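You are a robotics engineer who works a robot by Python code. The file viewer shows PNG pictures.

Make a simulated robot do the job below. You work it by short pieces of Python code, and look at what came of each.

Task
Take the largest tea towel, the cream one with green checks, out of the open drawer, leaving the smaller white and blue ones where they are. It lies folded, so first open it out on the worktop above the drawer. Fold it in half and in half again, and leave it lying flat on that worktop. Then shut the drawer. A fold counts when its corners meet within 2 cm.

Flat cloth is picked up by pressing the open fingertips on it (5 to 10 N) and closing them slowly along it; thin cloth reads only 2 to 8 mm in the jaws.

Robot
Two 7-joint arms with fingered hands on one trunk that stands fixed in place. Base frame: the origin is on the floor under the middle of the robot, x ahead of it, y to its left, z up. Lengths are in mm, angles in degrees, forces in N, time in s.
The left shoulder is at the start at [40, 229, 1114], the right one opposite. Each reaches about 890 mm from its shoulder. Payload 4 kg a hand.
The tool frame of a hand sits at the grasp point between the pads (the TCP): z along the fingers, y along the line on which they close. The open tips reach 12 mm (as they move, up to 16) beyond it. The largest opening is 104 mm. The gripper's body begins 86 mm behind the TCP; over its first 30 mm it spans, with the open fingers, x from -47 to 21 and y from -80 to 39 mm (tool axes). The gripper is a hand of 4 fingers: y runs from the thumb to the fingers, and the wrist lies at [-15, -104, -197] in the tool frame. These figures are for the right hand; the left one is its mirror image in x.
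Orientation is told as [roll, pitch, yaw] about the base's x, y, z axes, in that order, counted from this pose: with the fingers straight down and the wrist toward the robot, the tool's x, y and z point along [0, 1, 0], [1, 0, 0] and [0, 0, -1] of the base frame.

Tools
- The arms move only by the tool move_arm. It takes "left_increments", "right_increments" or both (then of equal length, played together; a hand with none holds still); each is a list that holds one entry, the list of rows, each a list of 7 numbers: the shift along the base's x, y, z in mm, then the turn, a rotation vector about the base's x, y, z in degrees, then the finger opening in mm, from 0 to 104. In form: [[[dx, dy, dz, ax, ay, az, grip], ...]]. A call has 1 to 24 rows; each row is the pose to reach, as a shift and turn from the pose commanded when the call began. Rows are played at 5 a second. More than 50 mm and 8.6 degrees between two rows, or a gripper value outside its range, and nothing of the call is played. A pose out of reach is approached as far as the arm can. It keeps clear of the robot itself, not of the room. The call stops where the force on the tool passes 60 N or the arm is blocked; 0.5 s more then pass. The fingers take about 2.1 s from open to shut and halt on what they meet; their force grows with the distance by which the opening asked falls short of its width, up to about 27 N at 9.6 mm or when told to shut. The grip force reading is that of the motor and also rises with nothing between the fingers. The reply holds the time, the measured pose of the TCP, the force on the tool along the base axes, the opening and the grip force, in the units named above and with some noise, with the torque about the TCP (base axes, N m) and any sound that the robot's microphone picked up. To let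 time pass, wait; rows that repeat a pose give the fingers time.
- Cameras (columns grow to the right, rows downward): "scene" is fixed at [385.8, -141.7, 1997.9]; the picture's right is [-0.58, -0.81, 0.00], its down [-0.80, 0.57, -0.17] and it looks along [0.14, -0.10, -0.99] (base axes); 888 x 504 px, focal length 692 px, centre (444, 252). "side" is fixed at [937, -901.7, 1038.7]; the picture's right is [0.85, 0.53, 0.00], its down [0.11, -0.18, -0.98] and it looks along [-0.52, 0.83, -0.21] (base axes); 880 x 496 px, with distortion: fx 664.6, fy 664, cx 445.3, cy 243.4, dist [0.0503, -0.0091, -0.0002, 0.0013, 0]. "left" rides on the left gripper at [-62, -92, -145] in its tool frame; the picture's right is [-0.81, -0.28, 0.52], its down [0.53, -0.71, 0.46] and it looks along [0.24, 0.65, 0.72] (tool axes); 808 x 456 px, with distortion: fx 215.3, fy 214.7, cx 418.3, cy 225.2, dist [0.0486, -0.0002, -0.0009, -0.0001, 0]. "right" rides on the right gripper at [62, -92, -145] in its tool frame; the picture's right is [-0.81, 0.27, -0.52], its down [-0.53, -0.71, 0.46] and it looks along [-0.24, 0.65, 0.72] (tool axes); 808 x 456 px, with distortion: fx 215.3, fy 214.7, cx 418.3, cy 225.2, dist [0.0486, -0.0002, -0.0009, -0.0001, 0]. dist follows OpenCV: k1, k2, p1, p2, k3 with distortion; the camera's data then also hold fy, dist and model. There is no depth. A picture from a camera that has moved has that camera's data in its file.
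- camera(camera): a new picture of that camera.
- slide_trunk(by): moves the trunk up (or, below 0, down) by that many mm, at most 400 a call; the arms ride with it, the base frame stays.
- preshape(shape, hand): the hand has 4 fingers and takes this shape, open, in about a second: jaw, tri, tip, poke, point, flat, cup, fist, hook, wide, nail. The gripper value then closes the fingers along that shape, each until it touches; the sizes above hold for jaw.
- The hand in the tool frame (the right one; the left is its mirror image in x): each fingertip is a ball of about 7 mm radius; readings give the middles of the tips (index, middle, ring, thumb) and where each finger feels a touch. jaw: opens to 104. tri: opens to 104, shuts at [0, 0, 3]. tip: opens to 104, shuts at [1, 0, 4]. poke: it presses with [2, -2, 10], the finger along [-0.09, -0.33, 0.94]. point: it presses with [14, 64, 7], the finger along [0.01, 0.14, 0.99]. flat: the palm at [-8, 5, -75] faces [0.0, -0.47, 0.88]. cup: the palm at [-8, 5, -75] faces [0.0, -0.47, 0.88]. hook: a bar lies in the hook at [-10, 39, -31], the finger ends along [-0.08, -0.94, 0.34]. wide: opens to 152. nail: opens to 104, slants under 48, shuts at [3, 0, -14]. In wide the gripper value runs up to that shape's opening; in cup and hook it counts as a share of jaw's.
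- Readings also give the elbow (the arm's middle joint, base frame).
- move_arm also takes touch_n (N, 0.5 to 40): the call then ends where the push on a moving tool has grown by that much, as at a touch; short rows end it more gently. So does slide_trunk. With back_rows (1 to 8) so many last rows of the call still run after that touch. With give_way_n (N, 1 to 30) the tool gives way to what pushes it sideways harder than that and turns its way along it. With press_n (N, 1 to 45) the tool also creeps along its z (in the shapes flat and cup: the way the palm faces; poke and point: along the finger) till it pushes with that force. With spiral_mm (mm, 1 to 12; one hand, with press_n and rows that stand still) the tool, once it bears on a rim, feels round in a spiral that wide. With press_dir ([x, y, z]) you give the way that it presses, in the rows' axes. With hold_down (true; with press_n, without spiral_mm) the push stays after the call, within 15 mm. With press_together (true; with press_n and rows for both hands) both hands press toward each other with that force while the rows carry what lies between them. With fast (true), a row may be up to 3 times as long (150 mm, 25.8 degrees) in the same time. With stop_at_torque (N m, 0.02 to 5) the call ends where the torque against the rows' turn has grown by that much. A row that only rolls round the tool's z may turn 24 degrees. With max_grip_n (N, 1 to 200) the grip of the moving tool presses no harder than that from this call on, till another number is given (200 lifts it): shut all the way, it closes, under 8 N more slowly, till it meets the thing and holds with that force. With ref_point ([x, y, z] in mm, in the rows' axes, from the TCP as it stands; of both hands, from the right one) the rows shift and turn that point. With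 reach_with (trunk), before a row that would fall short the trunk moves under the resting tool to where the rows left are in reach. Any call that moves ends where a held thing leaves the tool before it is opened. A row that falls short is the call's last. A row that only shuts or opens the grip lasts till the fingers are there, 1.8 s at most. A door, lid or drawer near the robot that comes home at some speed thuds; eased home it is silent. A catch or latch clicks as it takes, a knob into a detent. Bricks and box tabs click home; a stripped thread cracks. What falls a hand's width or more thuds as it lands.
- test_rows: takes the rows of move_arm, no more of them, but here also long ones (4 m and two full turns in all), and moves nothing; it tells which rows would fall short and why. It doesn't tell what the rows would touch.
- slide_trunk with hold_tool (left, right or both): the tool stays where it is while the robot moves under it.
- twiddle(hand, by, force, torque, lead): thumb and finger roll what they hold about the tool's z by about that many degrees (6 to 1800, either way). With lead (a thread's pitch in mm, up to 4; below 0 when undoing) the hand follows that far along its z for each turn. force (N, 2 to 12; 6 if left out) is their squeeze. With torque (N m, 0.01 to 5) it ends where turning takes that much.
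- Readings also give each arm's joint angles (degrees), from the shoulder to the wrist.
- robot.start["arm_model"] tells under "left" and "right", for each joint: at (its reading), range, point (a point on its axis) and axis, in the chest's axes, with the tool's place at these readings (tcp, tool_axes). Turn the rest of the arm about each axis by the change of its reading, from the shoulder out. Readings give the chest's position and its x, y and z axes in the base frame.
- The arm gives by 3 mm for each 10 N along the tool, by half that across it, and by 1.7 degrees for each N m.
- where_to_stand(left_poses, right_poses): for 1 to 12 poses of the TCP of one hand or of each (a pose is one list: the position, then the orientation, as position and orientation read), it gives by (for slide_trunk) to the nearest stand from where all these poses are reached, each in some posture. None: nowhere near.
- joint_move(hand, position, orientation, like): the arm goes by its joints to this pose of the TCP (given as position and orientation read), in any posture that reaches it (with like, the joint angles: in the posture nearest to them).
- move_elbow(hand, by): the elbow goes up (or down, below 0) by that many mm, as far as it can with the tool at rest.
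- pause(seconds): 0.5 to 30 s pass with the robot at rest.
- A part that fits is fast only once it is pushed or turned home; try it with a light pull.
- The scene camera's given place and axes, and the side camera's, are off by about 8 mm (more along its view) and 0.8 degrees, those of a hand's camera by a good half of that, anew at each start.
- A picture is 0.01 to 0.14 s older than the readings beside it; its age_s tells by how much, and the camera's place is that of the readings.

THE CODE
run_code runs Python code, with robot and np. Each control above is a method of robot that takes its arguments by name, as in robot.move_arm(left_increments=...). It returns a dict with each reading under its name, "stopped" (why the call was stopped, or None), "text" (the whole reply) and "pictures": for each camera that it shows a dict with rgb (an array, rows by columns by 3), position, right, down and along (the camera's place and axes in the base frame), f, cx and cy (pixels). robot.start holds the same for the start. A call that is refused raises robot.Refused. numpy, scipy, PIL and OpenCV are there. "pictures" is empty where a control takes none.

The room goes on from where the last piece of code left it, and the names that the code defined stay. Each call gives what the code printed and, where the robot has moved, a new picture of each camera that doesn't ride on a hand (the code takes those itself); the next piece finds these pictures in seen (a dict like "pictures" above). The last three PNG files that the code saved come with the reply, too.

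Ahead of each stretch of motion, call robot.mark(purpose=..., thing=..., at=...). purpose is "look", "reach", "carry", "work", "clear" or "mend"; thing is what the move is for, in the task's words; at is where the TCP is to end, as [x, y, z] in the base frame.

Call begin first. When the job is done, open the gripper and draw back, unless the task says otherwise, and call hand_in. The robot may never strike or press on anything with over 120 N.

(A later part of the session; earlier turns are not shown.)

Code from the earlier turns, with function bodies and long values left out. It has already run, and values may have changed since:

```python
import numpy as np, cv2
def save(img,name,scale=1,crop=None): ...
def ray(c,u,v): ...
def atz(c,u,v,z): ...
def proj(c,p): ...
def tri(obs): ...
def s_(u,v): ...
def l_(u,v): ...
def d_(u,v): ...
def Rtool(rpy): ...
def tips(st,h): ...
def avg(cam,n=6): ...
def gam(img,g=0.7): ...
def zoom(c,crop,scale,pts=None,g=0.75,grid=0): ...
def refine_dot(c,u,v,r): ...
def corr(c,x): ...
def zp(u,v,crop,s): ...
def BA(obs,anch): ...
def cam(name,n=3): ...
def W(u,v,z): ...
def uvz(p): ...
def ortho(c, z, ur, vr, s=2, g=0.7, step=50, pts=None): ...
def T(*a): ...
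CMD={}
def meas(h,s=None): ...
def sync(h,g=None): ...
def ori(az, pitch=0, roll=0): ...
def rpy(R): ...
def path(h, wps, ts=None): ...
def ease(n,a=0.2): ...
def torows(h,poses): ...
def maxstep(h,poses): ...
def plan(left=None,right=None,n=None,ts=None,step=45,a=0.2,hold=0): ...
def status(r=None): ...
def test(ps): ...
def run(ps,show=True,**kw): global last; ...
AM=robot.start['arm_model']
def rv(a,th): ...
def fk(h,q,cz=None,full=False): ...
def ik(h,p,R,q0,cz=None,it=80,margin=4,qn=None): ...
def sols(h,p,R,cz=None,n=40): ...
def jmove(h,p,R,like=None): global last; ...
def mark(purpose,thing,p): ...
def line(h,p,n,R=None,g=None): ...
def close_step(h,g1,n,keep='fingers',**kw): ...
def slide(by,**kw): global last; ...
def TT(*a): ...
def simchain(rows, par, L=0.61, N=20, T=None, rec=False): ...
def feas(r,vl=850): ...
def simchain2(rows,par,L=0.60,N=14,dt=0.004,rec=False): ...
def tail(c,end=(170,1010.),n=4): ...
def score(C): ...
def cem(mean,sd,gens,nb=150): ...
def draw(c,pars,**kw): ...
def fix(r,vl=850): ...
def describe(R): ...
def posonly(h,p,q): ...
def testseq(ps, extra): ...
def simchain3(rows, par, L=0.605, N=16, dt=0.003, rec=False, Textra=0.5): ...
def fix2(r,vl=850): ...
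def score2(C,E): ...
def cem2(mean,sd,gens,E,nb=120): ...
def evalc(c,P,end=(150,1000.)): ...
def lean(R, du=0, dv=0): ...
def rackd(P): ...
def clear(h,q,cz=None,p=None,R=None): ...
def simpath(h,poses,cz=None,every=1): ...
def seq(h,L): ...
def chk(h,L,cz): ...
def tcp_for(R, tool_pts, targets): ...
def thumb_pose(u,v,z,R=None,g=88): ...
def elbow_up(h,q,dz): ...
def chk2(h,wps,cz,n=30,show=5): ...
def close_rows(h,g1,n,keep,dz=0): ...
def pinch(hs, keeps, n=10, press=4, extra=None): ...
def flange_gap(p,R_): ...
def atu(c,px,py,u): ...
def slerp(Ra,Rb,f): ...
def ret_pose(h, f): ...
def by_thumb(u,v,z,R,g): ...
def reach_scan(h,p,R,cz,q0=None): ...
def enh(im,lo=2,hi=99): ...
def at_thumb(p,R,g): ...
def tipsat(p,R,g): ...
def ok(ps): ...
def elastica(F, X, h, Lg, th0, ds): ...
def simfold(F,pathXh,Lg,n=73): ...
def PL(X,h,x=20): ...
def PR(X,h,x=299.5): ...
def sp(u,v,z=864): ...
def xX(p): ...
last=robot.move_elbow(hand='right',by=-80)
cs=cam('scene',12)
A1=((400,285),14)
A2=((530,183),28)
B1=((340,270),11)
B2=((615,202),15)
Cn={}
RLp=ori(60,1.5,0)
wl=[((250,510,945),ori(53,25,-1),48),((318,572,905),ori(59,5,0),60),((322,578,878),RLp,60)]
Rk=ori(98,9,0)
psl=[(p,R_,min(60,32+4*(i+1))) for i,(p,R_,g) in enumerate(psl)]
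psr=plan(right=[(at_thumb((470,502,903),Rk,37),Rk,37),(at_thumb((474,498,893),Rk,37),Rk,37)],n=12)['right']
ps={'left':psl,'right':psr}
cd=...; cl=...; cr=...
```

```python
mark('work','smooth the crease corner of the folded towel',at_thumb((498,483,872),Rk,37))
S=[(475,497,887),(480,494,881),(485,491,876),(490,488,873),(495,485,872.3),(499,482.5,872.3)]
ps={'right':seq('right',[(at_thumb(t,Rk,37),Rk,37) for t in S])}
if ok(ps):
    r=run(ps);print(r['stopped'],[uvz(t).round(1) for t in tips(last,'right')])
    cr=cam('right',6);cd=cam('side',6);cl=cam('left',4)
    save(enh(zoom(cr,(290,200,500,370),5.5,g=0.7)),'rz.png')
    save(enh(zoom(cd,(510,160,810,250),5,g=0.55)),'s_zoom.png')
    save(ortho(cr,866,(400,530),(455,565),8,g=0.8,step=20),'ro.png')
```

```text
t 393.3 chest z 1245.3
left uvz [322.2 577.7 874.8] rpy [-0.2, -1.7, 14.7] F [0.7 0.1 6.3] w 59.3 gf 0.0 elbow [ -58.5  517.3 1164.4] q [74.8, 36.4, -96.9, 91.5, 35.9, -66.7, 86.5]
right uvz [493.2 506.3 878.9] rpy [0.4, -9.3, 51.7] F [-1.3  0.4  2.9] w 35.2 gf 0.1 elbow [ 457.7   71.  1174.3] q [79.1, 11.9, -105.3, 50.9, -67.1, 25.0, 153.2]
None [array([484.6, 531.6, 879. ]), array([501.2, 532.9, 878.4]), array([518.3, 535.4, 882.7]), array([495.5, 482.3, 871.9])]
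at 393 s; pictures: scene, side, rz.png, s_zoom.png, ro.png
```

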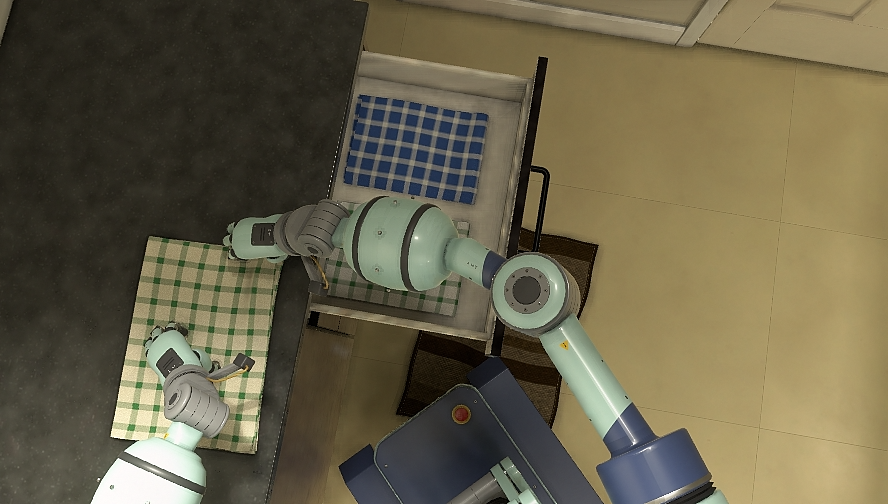

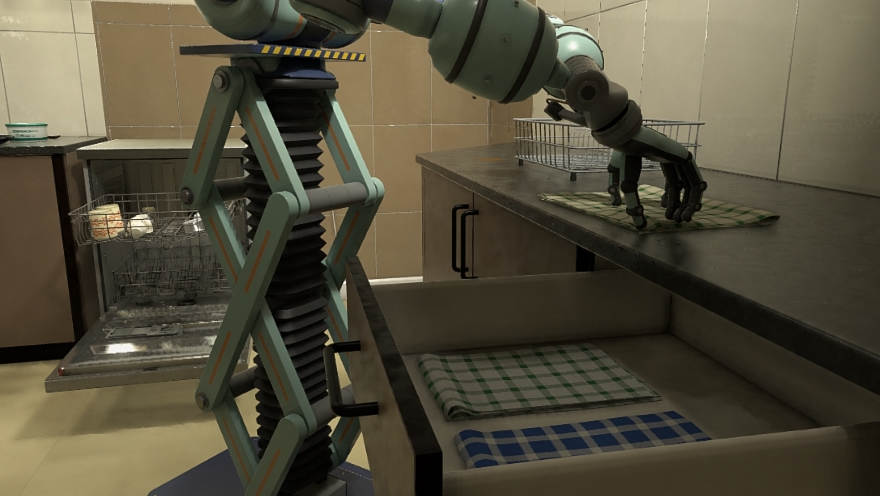

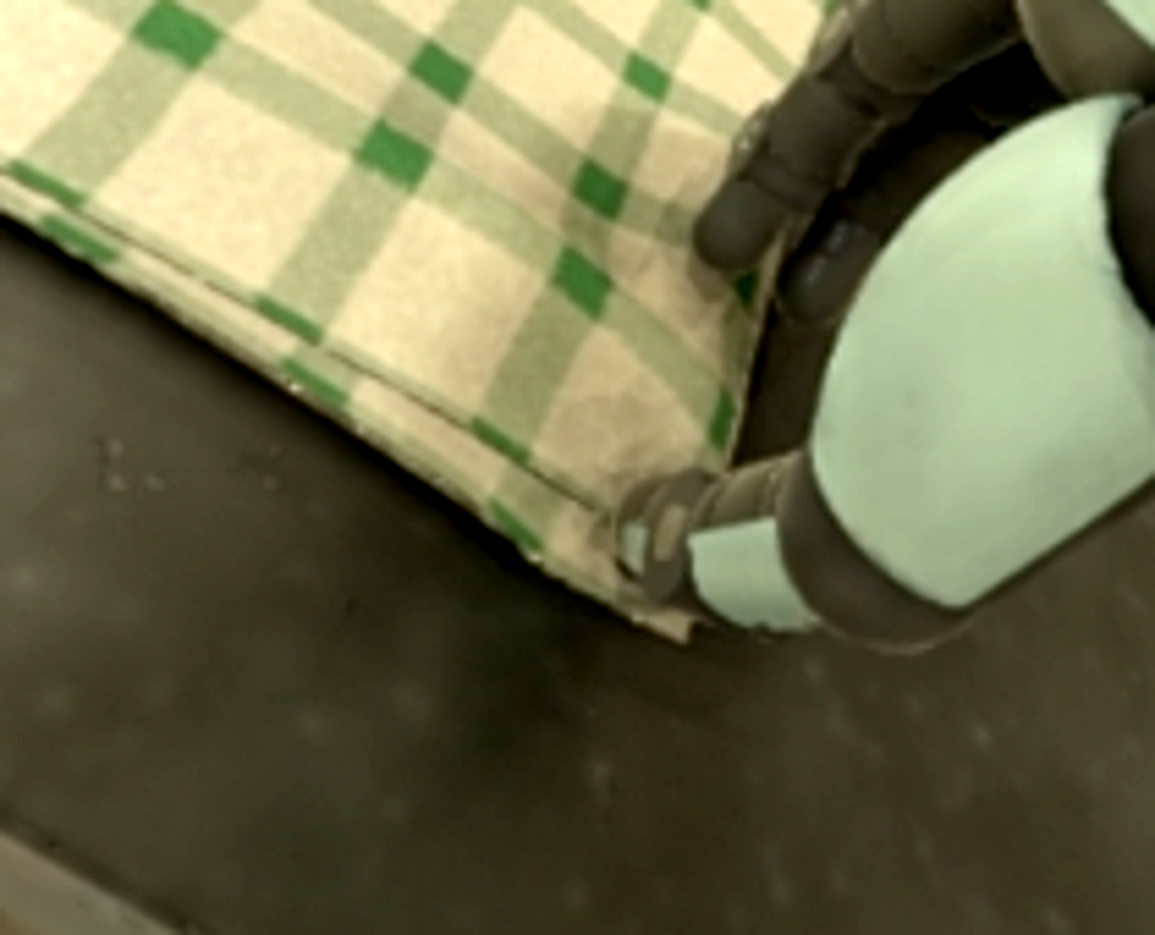

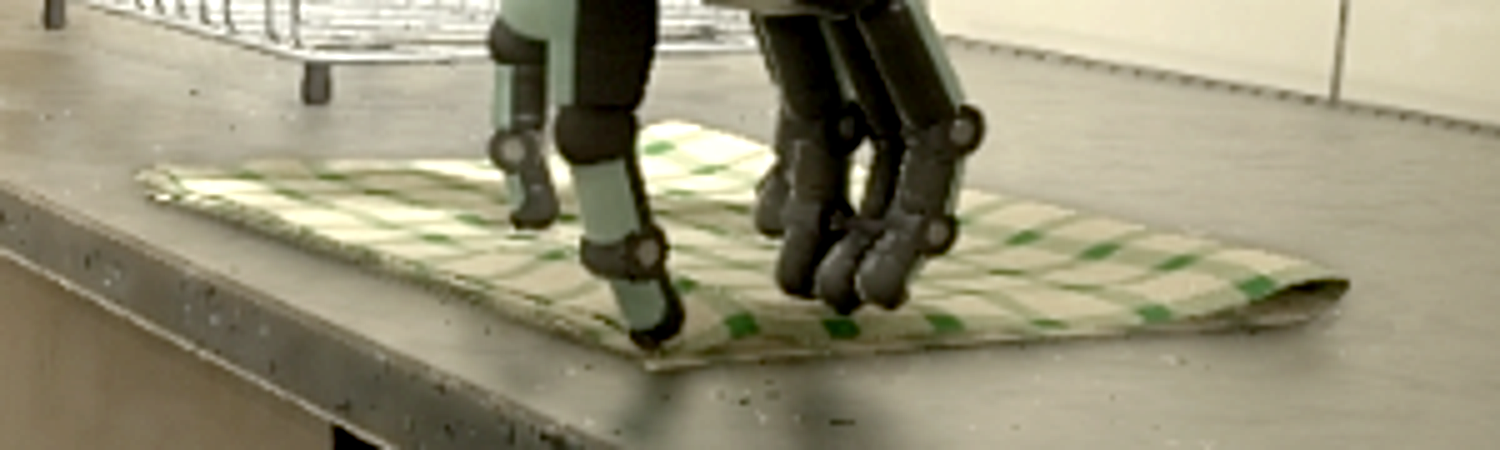

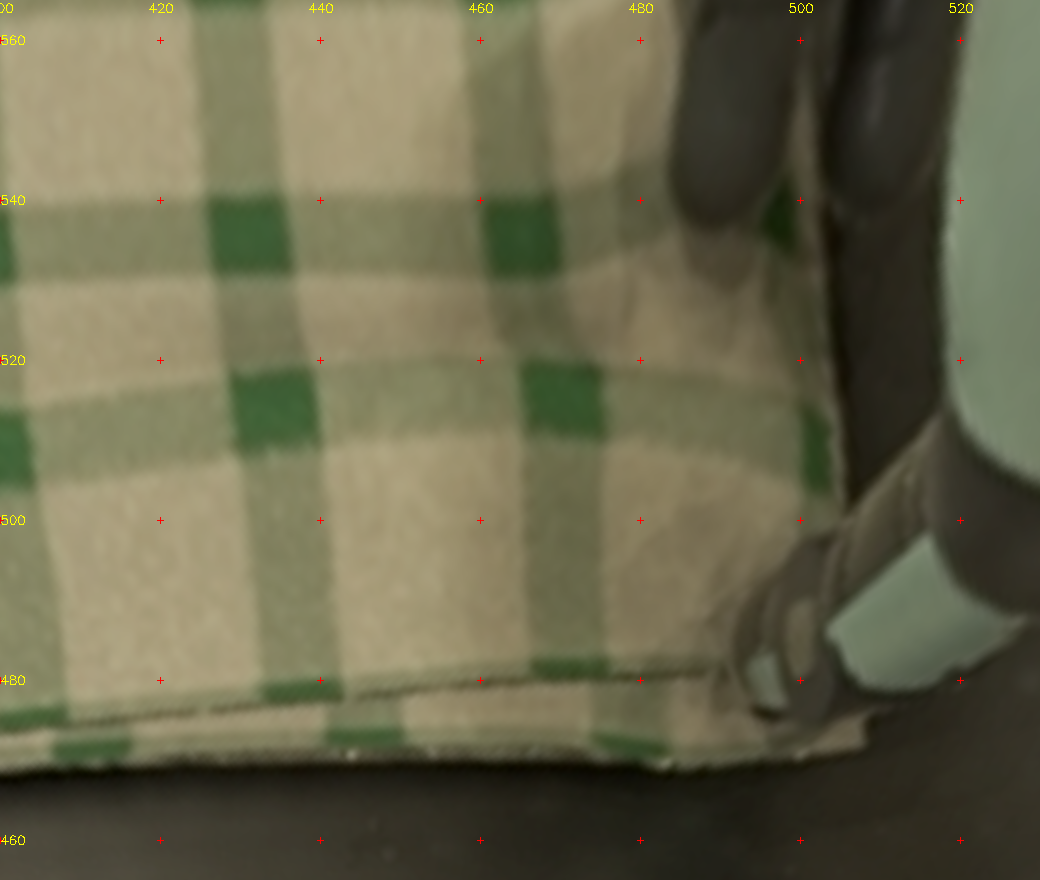

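```python
S=[(499,482.5,878),(496,485,888),(484,492,895),(473,497,895)]
ps={'right':seq('right',[(at_thumb(t,Rk,37),Rk,37) for t in S])}
if ok(ps):
    r=run(ps);print(r['stopped'],[uvz(t).round(1) for t in tips(last,'right')])
    cr=cam('right',8);cd=cam('side',8)
    save(enh(zoom(cr,(290,200,500,370),5.5,g=0.7)),'rz.png')
    save(enh(zoom(cd,(595,195,695,240),14,g=0.55)),'s_zoom.png')
    save(ortho(cr,866,(400,530),(455,565),8,g=0.8,step=20),'ro.png')
```

```text
t 395.3 chest z 1245.2
left uvz [322.3 577.8 875. ] rpy [-0.2, -1.7, 14.7] F [-0.  -0.1  3.2] w 59.4 gf 0.1 elbow [ -58.5  517.3 1164.4] q [74.9, 36.4, -96.8, 91.5, 36.0, -66.9, 86.4]
right uvz [469.4 521.1 900.5] rpy [0.2, -9.2, 51.8] F [ 0.6 -0.  -0.2] w 36.7 gf 0.1 elbow [ 450.7   84.9 1193.3] q [83.1, 10.0, -109.4, 54.1, -69.4, 23.6, 161.6]
None [array([460.7, 546.4, 900.5]), array([477.3, 547.7, 900. ]), array([494.4, 550.3, 904.3]), array([472.3, 495.2, 893.1])]
at 395 s; pictures: scene, side, rz.png, s_zoom.png, ro.png
```

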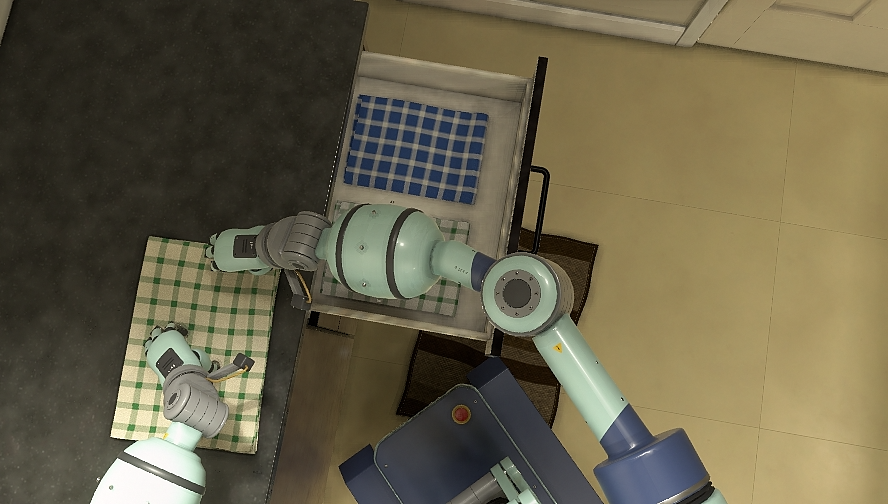

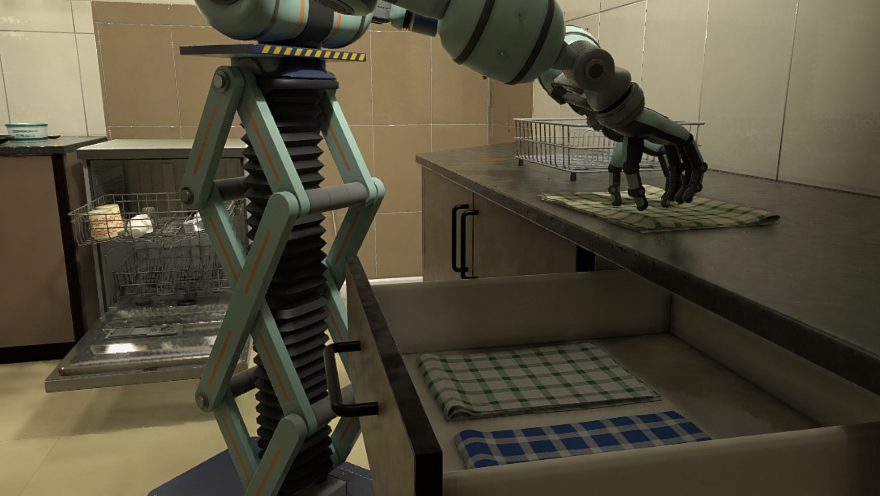

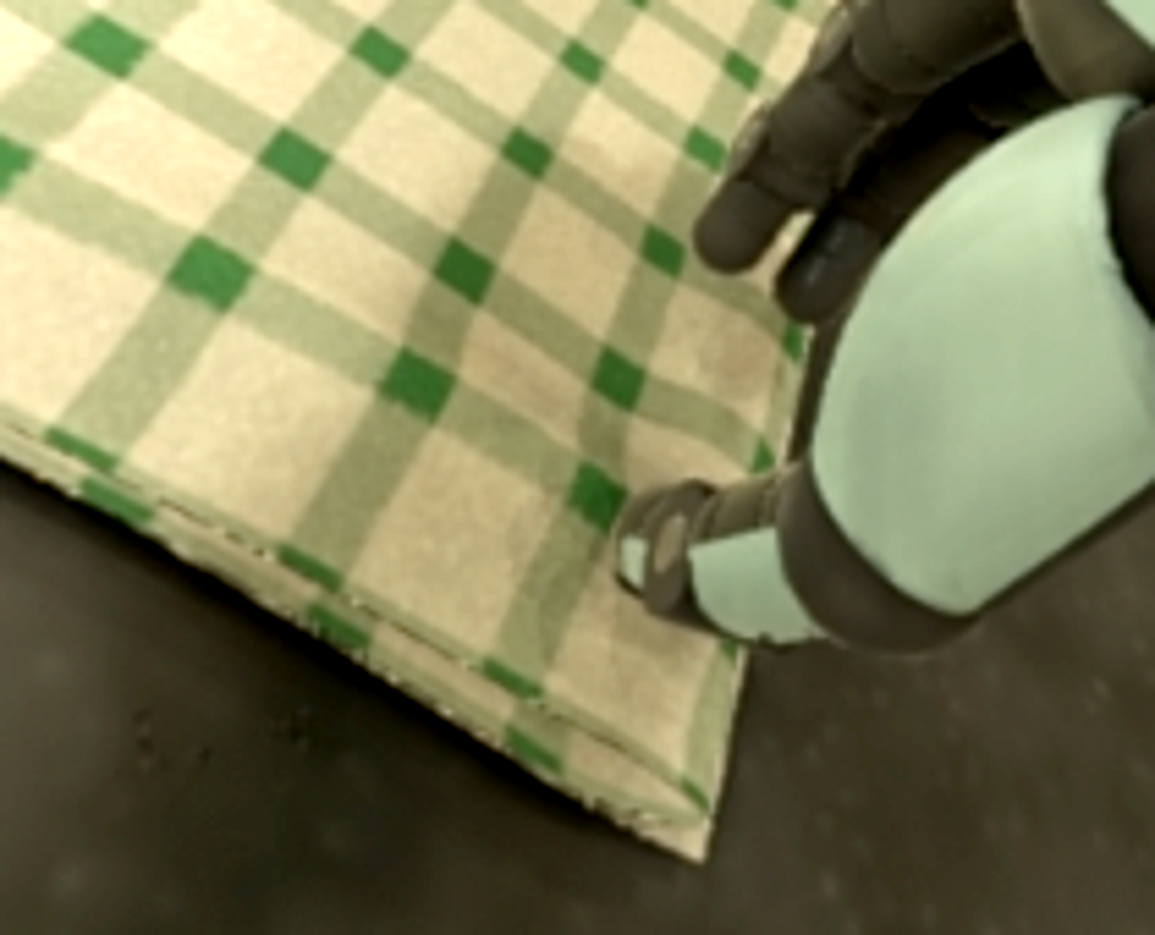

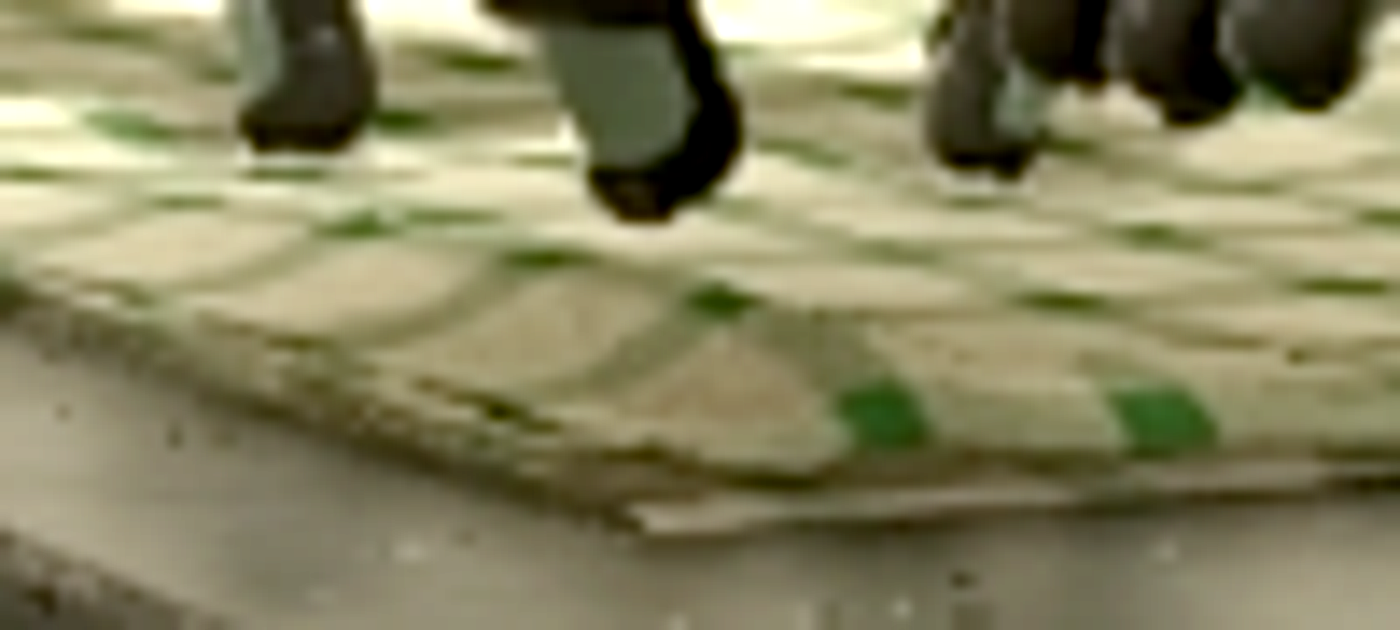

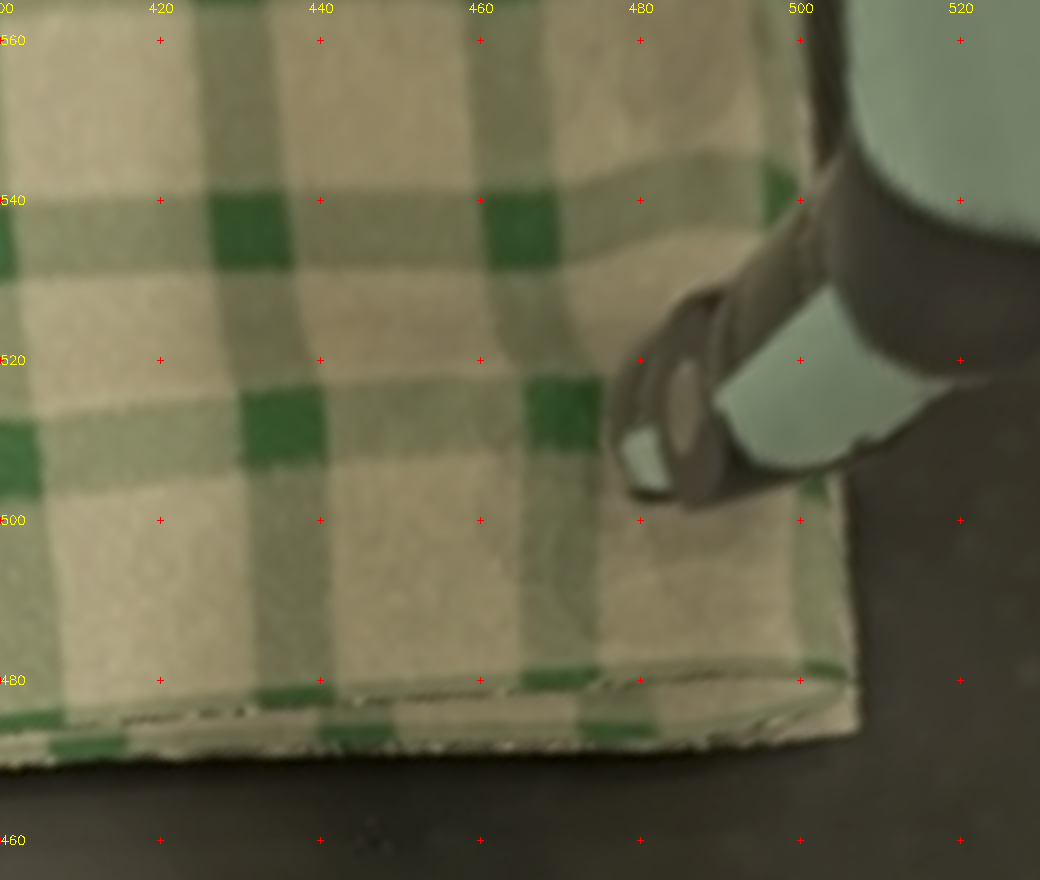

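```python
import inspect
status()
c1=cam('scene',3); c2=cam('side',3)
save(c1['rgb'],'a.png'); save(c2['rgb'],'b.png')
```

```text
t 395.3 chest z 1245.2
left uvz [322.3 577.8 875. ] rpy [-0.2, -1.7, 14.7] F [-0.  -0.1  3.2] w 59.4 gf 0.1 elbow [ -58.5  517.3 1164.4] q [74.9, 36.4, -96.8, 91.5, 36.0, -66.9, 86.4]
right uvz [469.4 521.1 900.5] rpy [0.2, -9.2, 51.8] F [ 0.6 -0.  -0.2] w 36.7 gf 0.1 elbow [ 450.7   84.9 1193.3] q [83.1, 10.0, -109.4, 54.1, -69.4, 23.6, 161.6]
at 395 s; pictures: a.png, b.png
```

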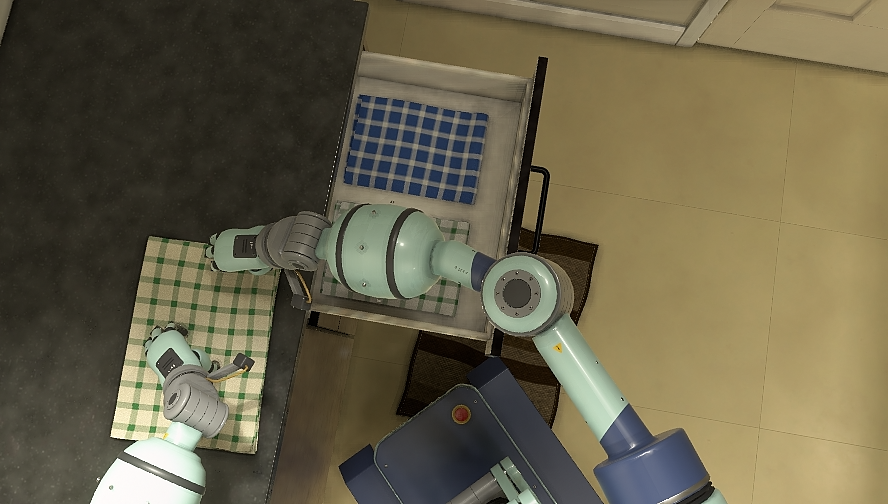

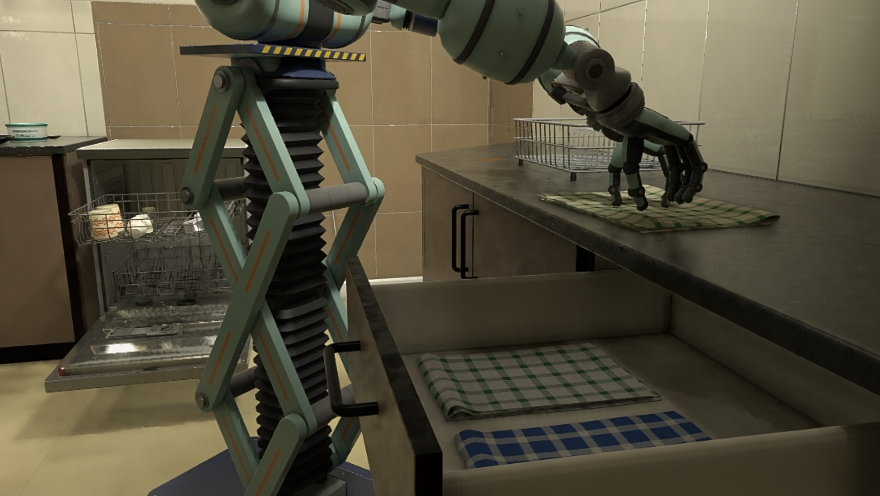

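```python
sync('left',60); sync('right',37)
print(AM['right']['range'])
cz=last['chest position'][2]
for az,pt,uu,zz in [(75,60,530,760),(65,60,520,760),(60,55,510,770),(80,65,530,750)]:
    R=ori(az,pt,0)
    wps=[((469,500,960),ori(96,12,0),37),((490,260,960),ori((96+az)/2,30,0),20),((uu,50,900),ori(az,pt-10,0),8),((uu,35,zz),R,8),((uu,425,zz),R,8)]
    print('---',az,pt,uu,zz)
    try: chk2('right',wps,cz,n=40,show=4)
    except Exception as e: print(e)
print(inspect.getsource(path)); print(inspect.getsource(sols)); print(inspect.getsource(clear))
```

```text
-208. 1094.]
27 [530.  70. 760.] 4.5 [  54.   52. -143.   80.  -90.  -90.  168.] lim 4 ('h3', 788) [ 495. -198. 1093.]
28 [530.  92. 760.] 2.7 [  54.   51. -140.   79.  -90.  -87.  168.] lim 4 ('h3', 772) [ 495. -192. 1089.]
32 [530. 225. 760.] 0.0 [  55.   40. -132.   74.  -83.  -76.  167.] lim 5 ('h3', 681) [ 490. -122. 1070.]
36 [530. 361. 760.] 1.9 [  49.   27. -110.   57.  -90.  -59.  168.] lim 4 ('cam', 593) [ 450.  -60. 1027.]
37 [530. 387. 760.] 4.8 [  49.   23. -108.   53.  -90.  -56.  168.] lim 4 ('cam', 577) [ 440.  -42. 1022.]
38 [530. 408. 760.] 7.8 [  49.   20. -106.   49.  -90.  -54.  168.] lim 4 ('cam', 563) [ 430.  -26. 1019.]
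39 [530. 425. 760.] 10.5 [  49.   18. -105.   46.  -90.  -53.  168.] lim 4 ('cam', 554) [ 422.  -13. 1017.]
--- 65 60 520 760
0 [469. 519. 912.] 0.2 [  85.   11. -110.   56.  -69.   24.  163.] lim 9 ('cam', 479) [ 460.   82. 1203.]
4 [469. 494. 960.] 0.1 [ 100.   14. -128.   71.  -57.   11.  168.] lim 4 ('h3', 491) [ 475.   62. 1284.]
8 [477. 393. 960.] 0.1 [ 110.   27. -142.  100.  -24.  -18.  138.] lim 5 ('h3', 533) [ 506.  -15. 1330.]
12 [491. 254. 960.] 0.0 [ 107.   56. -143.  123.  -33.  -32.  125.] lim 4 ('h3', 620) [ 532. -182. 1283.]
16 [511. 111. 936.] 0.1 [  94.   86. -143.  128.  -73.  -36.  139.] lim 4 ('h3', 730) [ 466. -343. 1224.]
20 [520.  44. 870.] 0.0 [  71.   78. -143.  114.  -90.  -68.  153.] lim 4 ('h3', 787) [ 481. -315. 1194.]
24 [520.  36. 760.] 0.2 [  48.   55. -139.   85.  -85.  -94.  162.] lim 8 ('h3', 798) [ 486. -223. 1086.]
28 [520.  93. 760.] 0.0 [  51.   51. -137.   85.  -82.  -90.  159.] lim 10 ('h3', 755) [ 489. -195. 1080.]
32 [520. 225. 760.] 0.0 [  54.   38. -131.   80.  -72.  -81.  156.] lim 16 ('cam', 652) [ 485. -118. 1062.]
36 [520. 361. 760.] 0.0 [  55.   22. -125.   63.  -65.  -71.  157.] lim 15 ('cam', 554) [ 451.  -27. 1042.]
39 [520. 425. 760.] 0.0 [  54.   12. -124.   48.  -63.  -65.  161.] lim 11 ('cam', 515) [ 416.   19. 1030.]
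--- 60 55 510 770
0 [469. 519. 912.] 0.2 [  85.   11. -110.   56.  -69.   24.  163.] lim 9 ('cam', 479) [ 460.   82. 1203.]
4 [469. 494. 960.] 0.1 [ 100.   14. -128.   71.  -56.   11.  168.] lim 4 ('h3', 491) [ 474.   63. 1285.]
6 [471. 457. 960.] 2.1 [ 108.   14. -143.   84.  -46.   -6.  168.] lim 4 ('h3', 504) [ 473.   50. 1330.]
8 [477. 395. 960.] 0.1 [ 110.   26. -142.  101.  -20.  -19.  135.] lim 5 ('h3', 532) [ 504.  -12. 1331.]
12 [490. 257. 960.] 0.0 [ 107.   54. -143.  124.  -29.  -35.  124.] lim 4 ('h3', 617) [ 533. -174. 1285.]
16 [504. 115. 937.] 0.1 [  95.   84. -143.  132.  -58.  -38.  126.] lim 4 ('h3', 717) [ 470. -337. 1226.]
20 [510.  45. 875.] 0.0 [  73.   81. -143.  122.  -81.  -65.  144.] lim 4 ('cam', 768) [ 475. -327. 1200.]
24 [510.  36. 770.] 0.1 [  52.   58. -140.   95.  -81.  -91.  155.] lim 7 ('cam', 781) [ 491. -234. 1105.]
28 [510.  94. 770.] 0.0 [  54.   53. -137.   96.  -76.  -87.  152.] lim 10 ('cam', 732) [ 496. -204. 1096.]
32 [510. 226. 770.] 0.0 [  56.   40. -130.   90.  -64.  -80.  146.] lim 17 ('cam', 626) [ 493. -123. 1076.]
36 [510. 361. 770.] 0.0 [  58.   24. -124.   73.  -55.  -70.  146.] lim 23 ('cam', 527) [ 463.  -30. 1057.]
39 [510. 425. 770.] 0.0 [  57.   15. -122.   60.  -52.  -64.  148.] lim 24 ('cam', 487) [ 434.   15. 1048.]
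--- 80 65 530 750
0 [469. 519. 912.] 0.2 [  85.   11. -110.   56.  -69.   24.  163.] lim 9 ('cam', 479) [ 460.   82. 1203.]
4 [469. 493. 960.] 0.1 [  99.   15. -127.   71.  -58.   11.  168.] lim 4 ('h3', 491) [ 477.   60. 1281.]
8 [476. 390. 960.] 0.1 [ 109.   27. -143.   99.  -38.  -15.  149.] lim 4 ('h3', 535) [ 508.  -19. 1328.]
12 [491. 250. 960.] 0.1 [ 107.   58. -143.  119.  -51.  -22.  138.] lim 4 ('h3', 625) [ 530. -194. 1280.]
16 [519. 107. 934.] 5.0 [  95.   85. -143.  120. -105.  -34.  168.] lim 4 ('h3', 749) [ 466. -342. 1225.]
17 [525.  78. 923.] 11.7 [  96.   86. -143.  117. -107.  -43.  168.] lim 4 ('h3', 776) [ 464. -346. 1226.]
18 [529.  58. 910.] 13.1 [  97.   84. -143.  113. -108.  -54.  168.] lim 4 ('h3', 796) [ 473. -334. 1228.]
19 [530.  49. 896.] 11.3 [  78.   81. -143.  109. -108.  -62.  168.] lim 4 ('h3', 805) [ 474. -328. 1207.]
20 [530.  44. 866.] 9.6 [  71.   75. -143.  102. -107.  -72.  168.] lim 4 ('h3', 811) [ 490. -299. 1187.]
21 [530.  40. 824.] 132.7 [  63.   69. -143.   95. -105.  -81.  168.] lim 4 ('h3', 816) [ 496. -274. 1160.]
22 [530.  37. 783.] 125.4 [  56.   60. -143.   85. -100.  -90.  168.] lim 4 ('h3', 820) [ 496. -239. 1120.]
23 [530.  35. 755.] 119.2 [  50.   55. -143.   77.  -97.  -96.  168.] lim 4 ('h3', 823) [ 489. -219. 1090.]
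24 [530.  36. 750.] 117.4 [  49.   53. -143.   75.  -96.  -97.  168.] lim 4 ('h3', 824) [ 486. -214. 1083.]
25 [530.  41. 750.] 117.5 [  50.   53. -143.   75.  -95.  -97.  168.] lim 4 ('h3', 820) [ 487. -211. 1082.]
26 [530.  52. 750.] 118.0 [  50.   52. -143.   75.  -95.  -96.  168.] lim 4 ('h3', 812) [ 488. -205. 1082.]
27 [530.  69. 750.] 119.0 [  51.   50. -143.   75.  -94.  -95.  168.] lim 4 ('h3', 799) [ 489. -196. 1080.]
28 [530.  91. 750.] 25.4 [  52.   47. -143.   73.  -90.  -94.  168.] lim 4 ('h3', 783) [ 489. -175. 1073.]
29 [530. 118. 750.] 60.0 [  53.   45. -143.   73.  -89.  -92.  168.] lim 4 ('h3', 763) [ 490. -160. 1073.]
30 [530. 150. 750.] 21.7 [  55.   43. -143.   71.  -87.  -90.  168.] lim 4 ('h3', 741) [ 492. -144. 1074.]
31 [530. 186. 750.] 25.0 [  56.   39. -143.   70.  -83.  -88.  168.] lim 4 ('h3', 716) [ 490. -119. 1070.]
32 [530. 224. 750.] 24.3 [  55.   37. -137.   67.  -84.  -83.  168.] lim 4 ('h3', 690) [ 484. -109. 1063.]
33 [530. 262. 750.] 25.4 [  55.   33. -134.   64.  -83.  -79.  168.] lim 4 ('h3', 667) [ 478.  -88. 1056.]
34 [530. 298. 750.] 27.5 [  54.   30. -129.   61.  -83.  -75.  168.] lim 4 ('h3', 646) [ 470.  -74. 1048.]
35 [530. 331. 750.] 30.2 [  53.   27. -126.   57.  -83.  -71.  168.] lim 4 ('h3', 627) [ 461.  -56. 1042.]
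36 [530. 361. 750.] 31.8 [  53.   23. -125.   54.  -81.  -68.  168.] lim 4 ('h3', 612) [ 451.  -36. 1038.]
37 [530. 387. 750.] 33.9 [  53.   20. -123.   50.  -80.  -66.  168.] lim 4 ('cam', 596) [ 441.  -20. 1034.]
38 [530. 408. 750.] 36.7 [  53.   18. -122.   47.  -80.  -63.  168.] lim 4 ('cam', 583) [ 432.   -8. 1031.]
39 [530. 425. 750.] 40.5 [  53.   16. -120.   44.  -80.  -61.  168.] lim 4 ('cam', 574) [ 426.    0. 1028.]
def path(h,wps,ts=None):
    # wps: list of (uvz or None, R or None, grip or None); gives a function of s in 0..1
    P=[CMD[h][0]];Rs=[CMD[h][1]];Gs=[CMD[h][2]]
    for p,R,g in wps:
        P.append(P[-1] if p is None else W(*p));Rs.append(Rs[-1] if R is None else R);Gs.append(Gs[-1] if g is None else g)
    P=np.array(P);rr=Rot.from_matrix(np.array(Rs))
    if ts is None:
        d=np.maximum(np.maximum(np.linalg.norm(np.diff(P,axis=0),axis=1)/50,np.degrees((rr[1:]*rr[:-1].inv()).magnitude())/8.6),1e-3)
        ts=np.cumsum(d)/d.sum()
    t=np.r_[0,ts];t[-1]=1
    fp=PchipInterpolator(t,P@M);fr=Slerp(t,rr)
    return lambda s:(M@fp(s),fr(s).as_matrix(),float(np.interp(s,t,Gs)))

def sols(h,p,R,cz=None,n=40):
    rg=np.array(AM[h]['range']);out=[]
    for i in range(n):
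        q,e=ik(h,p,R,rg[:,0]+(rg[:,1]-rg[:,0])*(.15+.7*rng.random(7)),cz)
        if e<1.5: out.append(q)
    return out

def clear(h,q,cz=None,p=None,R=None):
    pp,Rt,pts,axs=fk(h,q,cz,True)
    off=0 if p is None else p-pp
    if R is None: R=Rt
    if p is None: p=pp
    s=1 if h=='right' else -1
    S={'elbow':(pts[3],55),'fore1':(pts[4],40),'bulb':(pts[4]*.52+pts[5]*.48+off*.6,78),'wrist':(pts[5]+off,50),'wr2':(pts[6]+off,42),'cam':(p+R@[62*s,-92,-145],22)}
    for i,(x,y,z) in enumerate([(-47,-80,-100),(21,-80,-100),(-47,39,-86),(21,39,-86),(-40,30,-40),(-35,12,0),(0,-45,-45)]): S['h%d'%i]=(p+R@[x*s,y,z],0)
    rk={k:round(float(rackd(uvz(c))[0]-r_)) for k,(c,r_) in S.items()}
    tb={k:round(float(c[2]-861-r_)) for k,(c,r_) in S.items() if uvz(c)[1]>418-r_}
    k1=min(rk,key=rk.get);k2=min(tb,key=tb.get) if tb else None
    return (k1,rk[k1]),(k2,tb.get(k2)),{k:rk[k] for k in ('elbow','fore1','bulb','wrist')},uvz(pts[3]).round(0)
at 395 s; pictures: none, as the robot has not moved
```

```python
RP=ori(60,57,0)
Lw=[((322,577,925),ori(60,2,0),60),((290,500,985),ori(58,6,0),60),((230,400,1010),ori(55,10,0),60)]
Rw=[((470,505,945),ori(95,11,0),37),((478,410,965),ori(84,20,0),37),((488,300,955),ori(74,30,0),37)]
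ps1=plan(left=Lw,right=Rw,n=10)
print(ok(ps1),maxstep('left',ps1['left']),maxstep('right',ps1['right']))
full=Rw+[((505,110,895),ori(62,48,0),15),((512,45,810),RP,6),((515,50,742),RP,6),((515,435,742),RP,6)]
chk2('right',full,cz,n=40,show=3)
ps=plan(right=full,n=24); test(ps)
chk2('left',Lw,cz,n=10,show=3)
```

```text
True (np.float64(37.612104206211804), np.float64(1.3930433977179246)) (np.float64(34.40399016277898), np.float64(4.38520876915057))
0 [469. 520. 911.] 0.2 [  85.   11. -110.   56.  -70.   24.  164.] lim 8 ('cam', 479) [ 459.   82. 1203.]
3 [470. 502. 947.] 0.1 [  98.   12. -128.   67.  -57.   12.  168.] lim 4 ('cam', 489) [ 468.   74. 1272.]
5 [473. 464. 959.] 4.2 [ 108.   13. -143.   82.  -44.   -4.  168.] lim 4 ('cam', 503) [ 468.   58. 1328.]
6 [476. 436. 964.] 15.1 [ 109.   19. -143.   88.  -46.   -8.  168.] lim 4 ('cam', 516) [ 485.   29. 1332.]
9 [484. 346. 961.] 0.0 [ 110.   34. -143.  112.  -17.  -34.  129.] lim 4 ('cam', 560) [ 521.  -59. 1321.]
12 [492. 257. 948.] 0.0 [ 102.   52. -143.  125.  -31.  -48.  126.] lim 4 ('cam', 614) [ 536. -159. 1270.]
15 [500. 167. 922.] 0.1 [  90.   68. -143.  128.  -55.  -55.  130.] lim 4 ('cam', 677) [ 515. -253. 1221.]
18 [507.  92. 882.] 0.0 [  74.   73. -143.  121.  -76.  -69.  141.] lim 4 ('cam', 731) [ 498. -285. 1190.]
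21 [512.  45. 805.] 0.0 [  57.   62. -142.  101.  -82.  -90.  152.] lim 5 ('cam', 772) [ 497. -245. 1126.]
24 [515.  55. 742.] 0.0 [  48.   52. -139.   87.  -78.  -93.  158.] lim 8 ('cam', 772) [ 483. -206. 1074.]
27 [515.  97. 742.] 0.0 [  49.   48. -137.   86.  -75.  -90.  156.] lim 10 ('cam', 737) [ 485. -184. 1070.]
30 [515. 176. 742.] 0.0 [  52.   41. -133.   84.  -69.  -85.  153.] lim 14 ('cam', 673) [ 483. -140. 1059.]
33 [515. 282. 742.] 0.0 [  53.   30. -128.   75.  -62.  -78.  151.] lim 19 ('cam', 592) [ 468.  -73. 1045.]
36 [515. 375. 742.] 0.0 [  53.   18. -124.   60.  -57.  -70.  153.] lim 19 ('cam', 528) [ 435.  -10. 1032.]
39 [515. 435. 742.] 0.0 [  52.    8. -123.   44.  -56.  -63.  157.] lim 15 ('cam', 492) [ 396.   34. 1021.]
24 rows: every row is in reach
right fingertips at the last pose, as now bent (base frame): [[686.0, -42.0, 762.0], [690.0, -59.0, 762.0], [692.0, -76.0, 765.0], [660.0, -56.0, 718.0]]
0 [322. 578. 891.] 0.0 [ 76.  37. -96.  92.  38. -68.  85.] lim 47 ('elbow', 153) [ -57.  522. 1174.]
3 [310. 546. 962.] 0.0 [ 82.  40. -94. 105.  40. -78.  87.] lim 37 ('elbow', 179) [ -72.  531. 1205.]
6 [270. 462. 999.] 0.0 [ 84.  42. -94. 126.  38. -92.  98.] lim 18 ('elbow', 188) [ -81.  533. 1216.]
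9 [ 230.  400. 1010.] 0.0 [  84.   40.  -95.  140.   35. -103.  106.] lim 4 ('elbow', 186) [ -71.  531. 1213.]
at 395 s; pictures: scene, side
```

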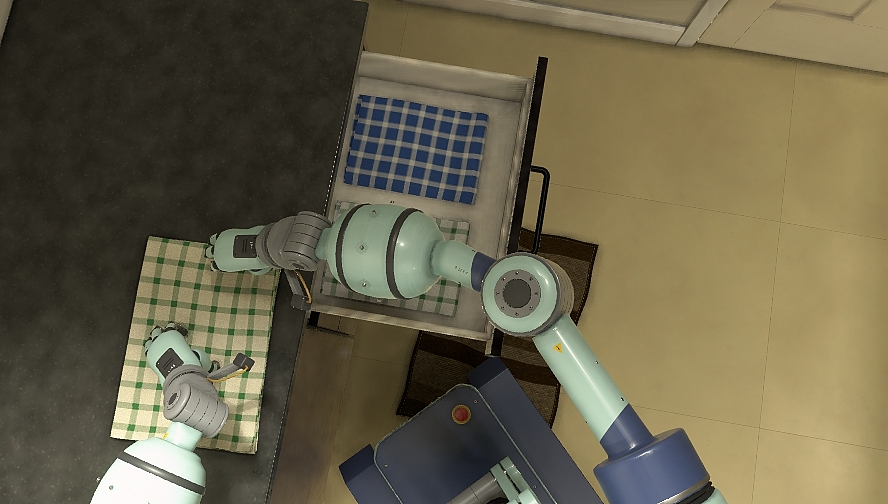

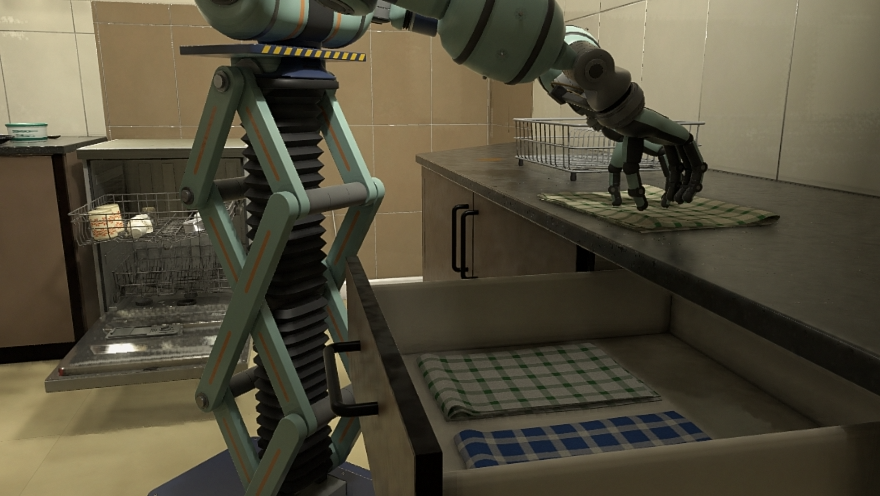

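```python
Lw=[((322,577,925),ori(60,2,0),60),((250,565,995),ori(66,6,0),60),((110,535,1005),ori(78,10,0),60)]
ps1=plan(left=Lw,right=Rw,n=11)
chk2('left',Lw,cz,n=11,show=2)
print([uvz(p[0]).round(0).tolist() for p in ps1['left'][:4]])
if ok(ps1):
    mark('clear','folded cream tea towel',(110,535,1005))
    run(ps1)
    c1=cam('scene',4); c2=cam('side',4)
    save(ortho(c1,866,(100,600),(380,760),s=2.2),'a.png')
    save(zoom(c2,(500,150,830,270),3.5),'b.png')
```

```text
0 [322. 578. 889.] 0.0 [ 76.  37. -96.  92.  38. -68.  85.] lim 47 ('fore1', 152) [ -57.  522. 1173.]
2 [318. 576. 941.] 0.0 [ 81.  39. -94.  97.  41. -74.  85.] lim 41 ('elbow', 172) [ -64.  528. 1197.]
4 [267. 568. 989.] 0.0 [ 84.  46. -93. 111.  41. -82.  90.] lim 33 ('bulb', 187) [-109.  536. 1218.]
6 [ 212.  558. 1000.] 0.0 [ 85.  53. -94. 122.  39. -89.  96.] lim 22 ('bulb', 180) [-151.  537. 1222.]
8 [ 151.  544. 1004.] 0.0 [ 84.  61. -94. 133.  37. -95. 102.] lim 11 ('h5', 158) [-196.  531. 1224.]
10 [ 110.  535. 1005.] 0.3 [ 83.  66. -95. 140.  35. -99. 106.] lim 4 ('h5', 124) [-228.  524. 1224.]
[[322.0, 578.0, 889.0], [322.0, 577.0, 914.0], [318.0, 576.0, 941.0], [297.0, 573.0, 968.0]]
t 398.1 chest z 1248.7
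left uvz [ 110.   534.7 1001.1] rpy [0.2, -10.1, 33.4] F [-0.1 -0.6 -0.1] w 59.1 gf 0.0 elbow [-230.7  519.  1222.4] q [82.0, 66.3, -96.2, 140.0, 31.9, -98.7, 107.0]
right uvz [488.  300.7 955.2] rpy [-0.2, -30.6, 29.5] F [-0.2 -0.5  0.5] w 36.7 gf 0.0 elbow [ 534.6 -129.1 1268.1] q [99.8, 47.5, -135.2, 119.8, -21.8, -41.7, 119.6]
at 398 s; pictures: scene, side, a.png, b.png
```

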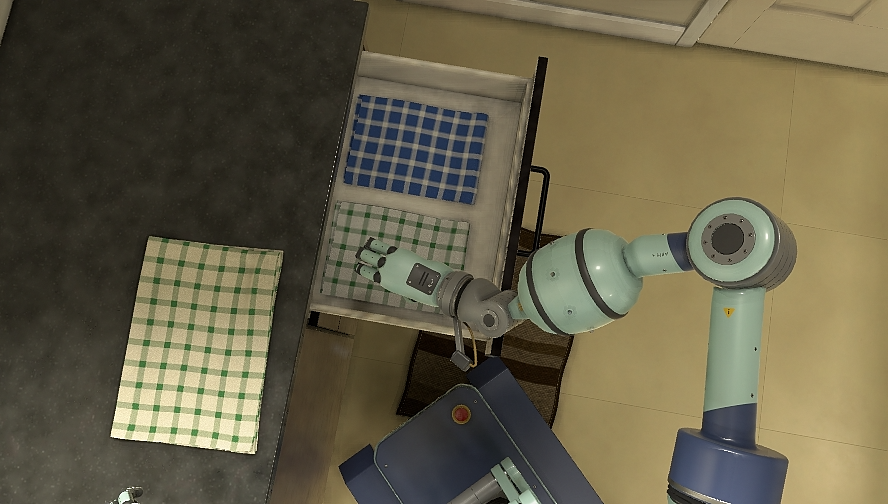

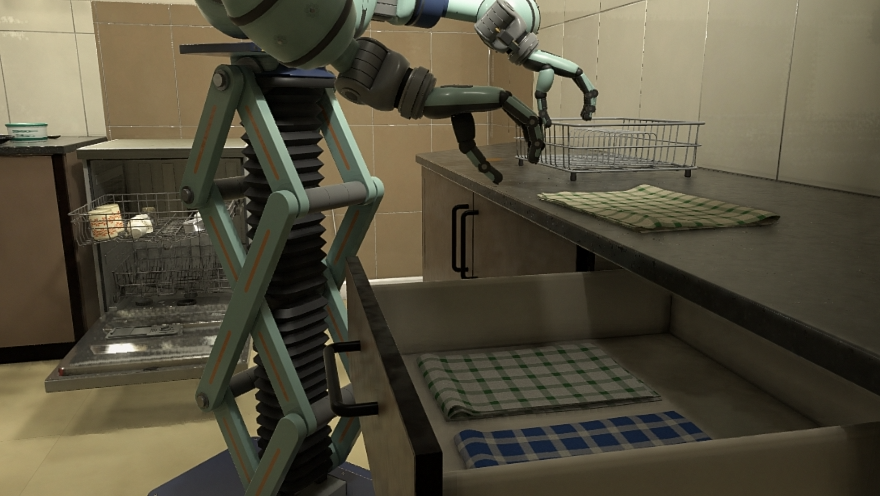

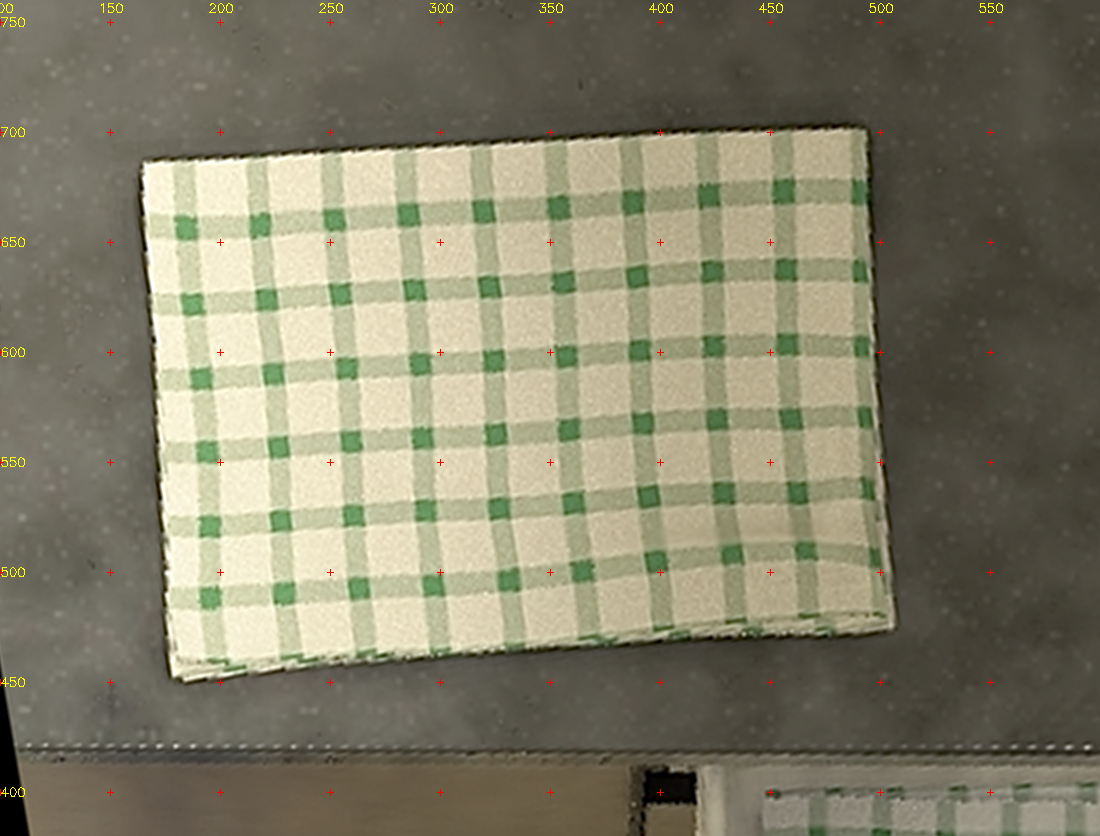

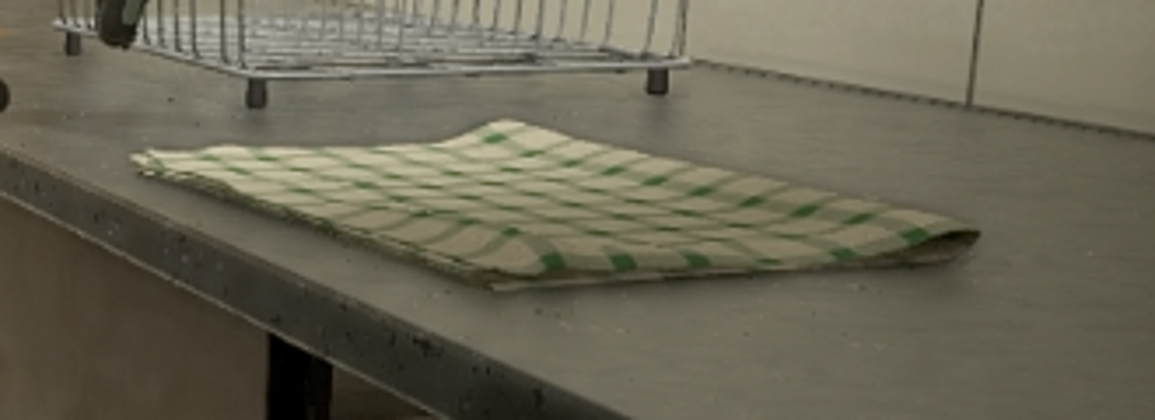

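```python
c1=cam('scene',8); c2=cam('side',8); cl=cam('left',8)
print('back-left top',TT((c1,*sp(165,687,866)),(c2,642.9,184.4)))
print('back-right top',TT((c1,*sp(494,702,866)),(c2,779.3,216.5)))
save(cl['rgb'],'a.png',1.6)
save(zoom(c2,(525,175,665,240),8,g=0.6),'b.png')
save(zoom(c1,(220,410,280,470),14,g=1.1),'c.png')
```

```text
back-left top (array([165. , 675.1, 879. ]), [6.1, 6.1])
back-right top (array([492.6, 697.8, 872.9]), [1.1, 1.1])
at 398 s; pictures: a.png, b.png, c.png
```

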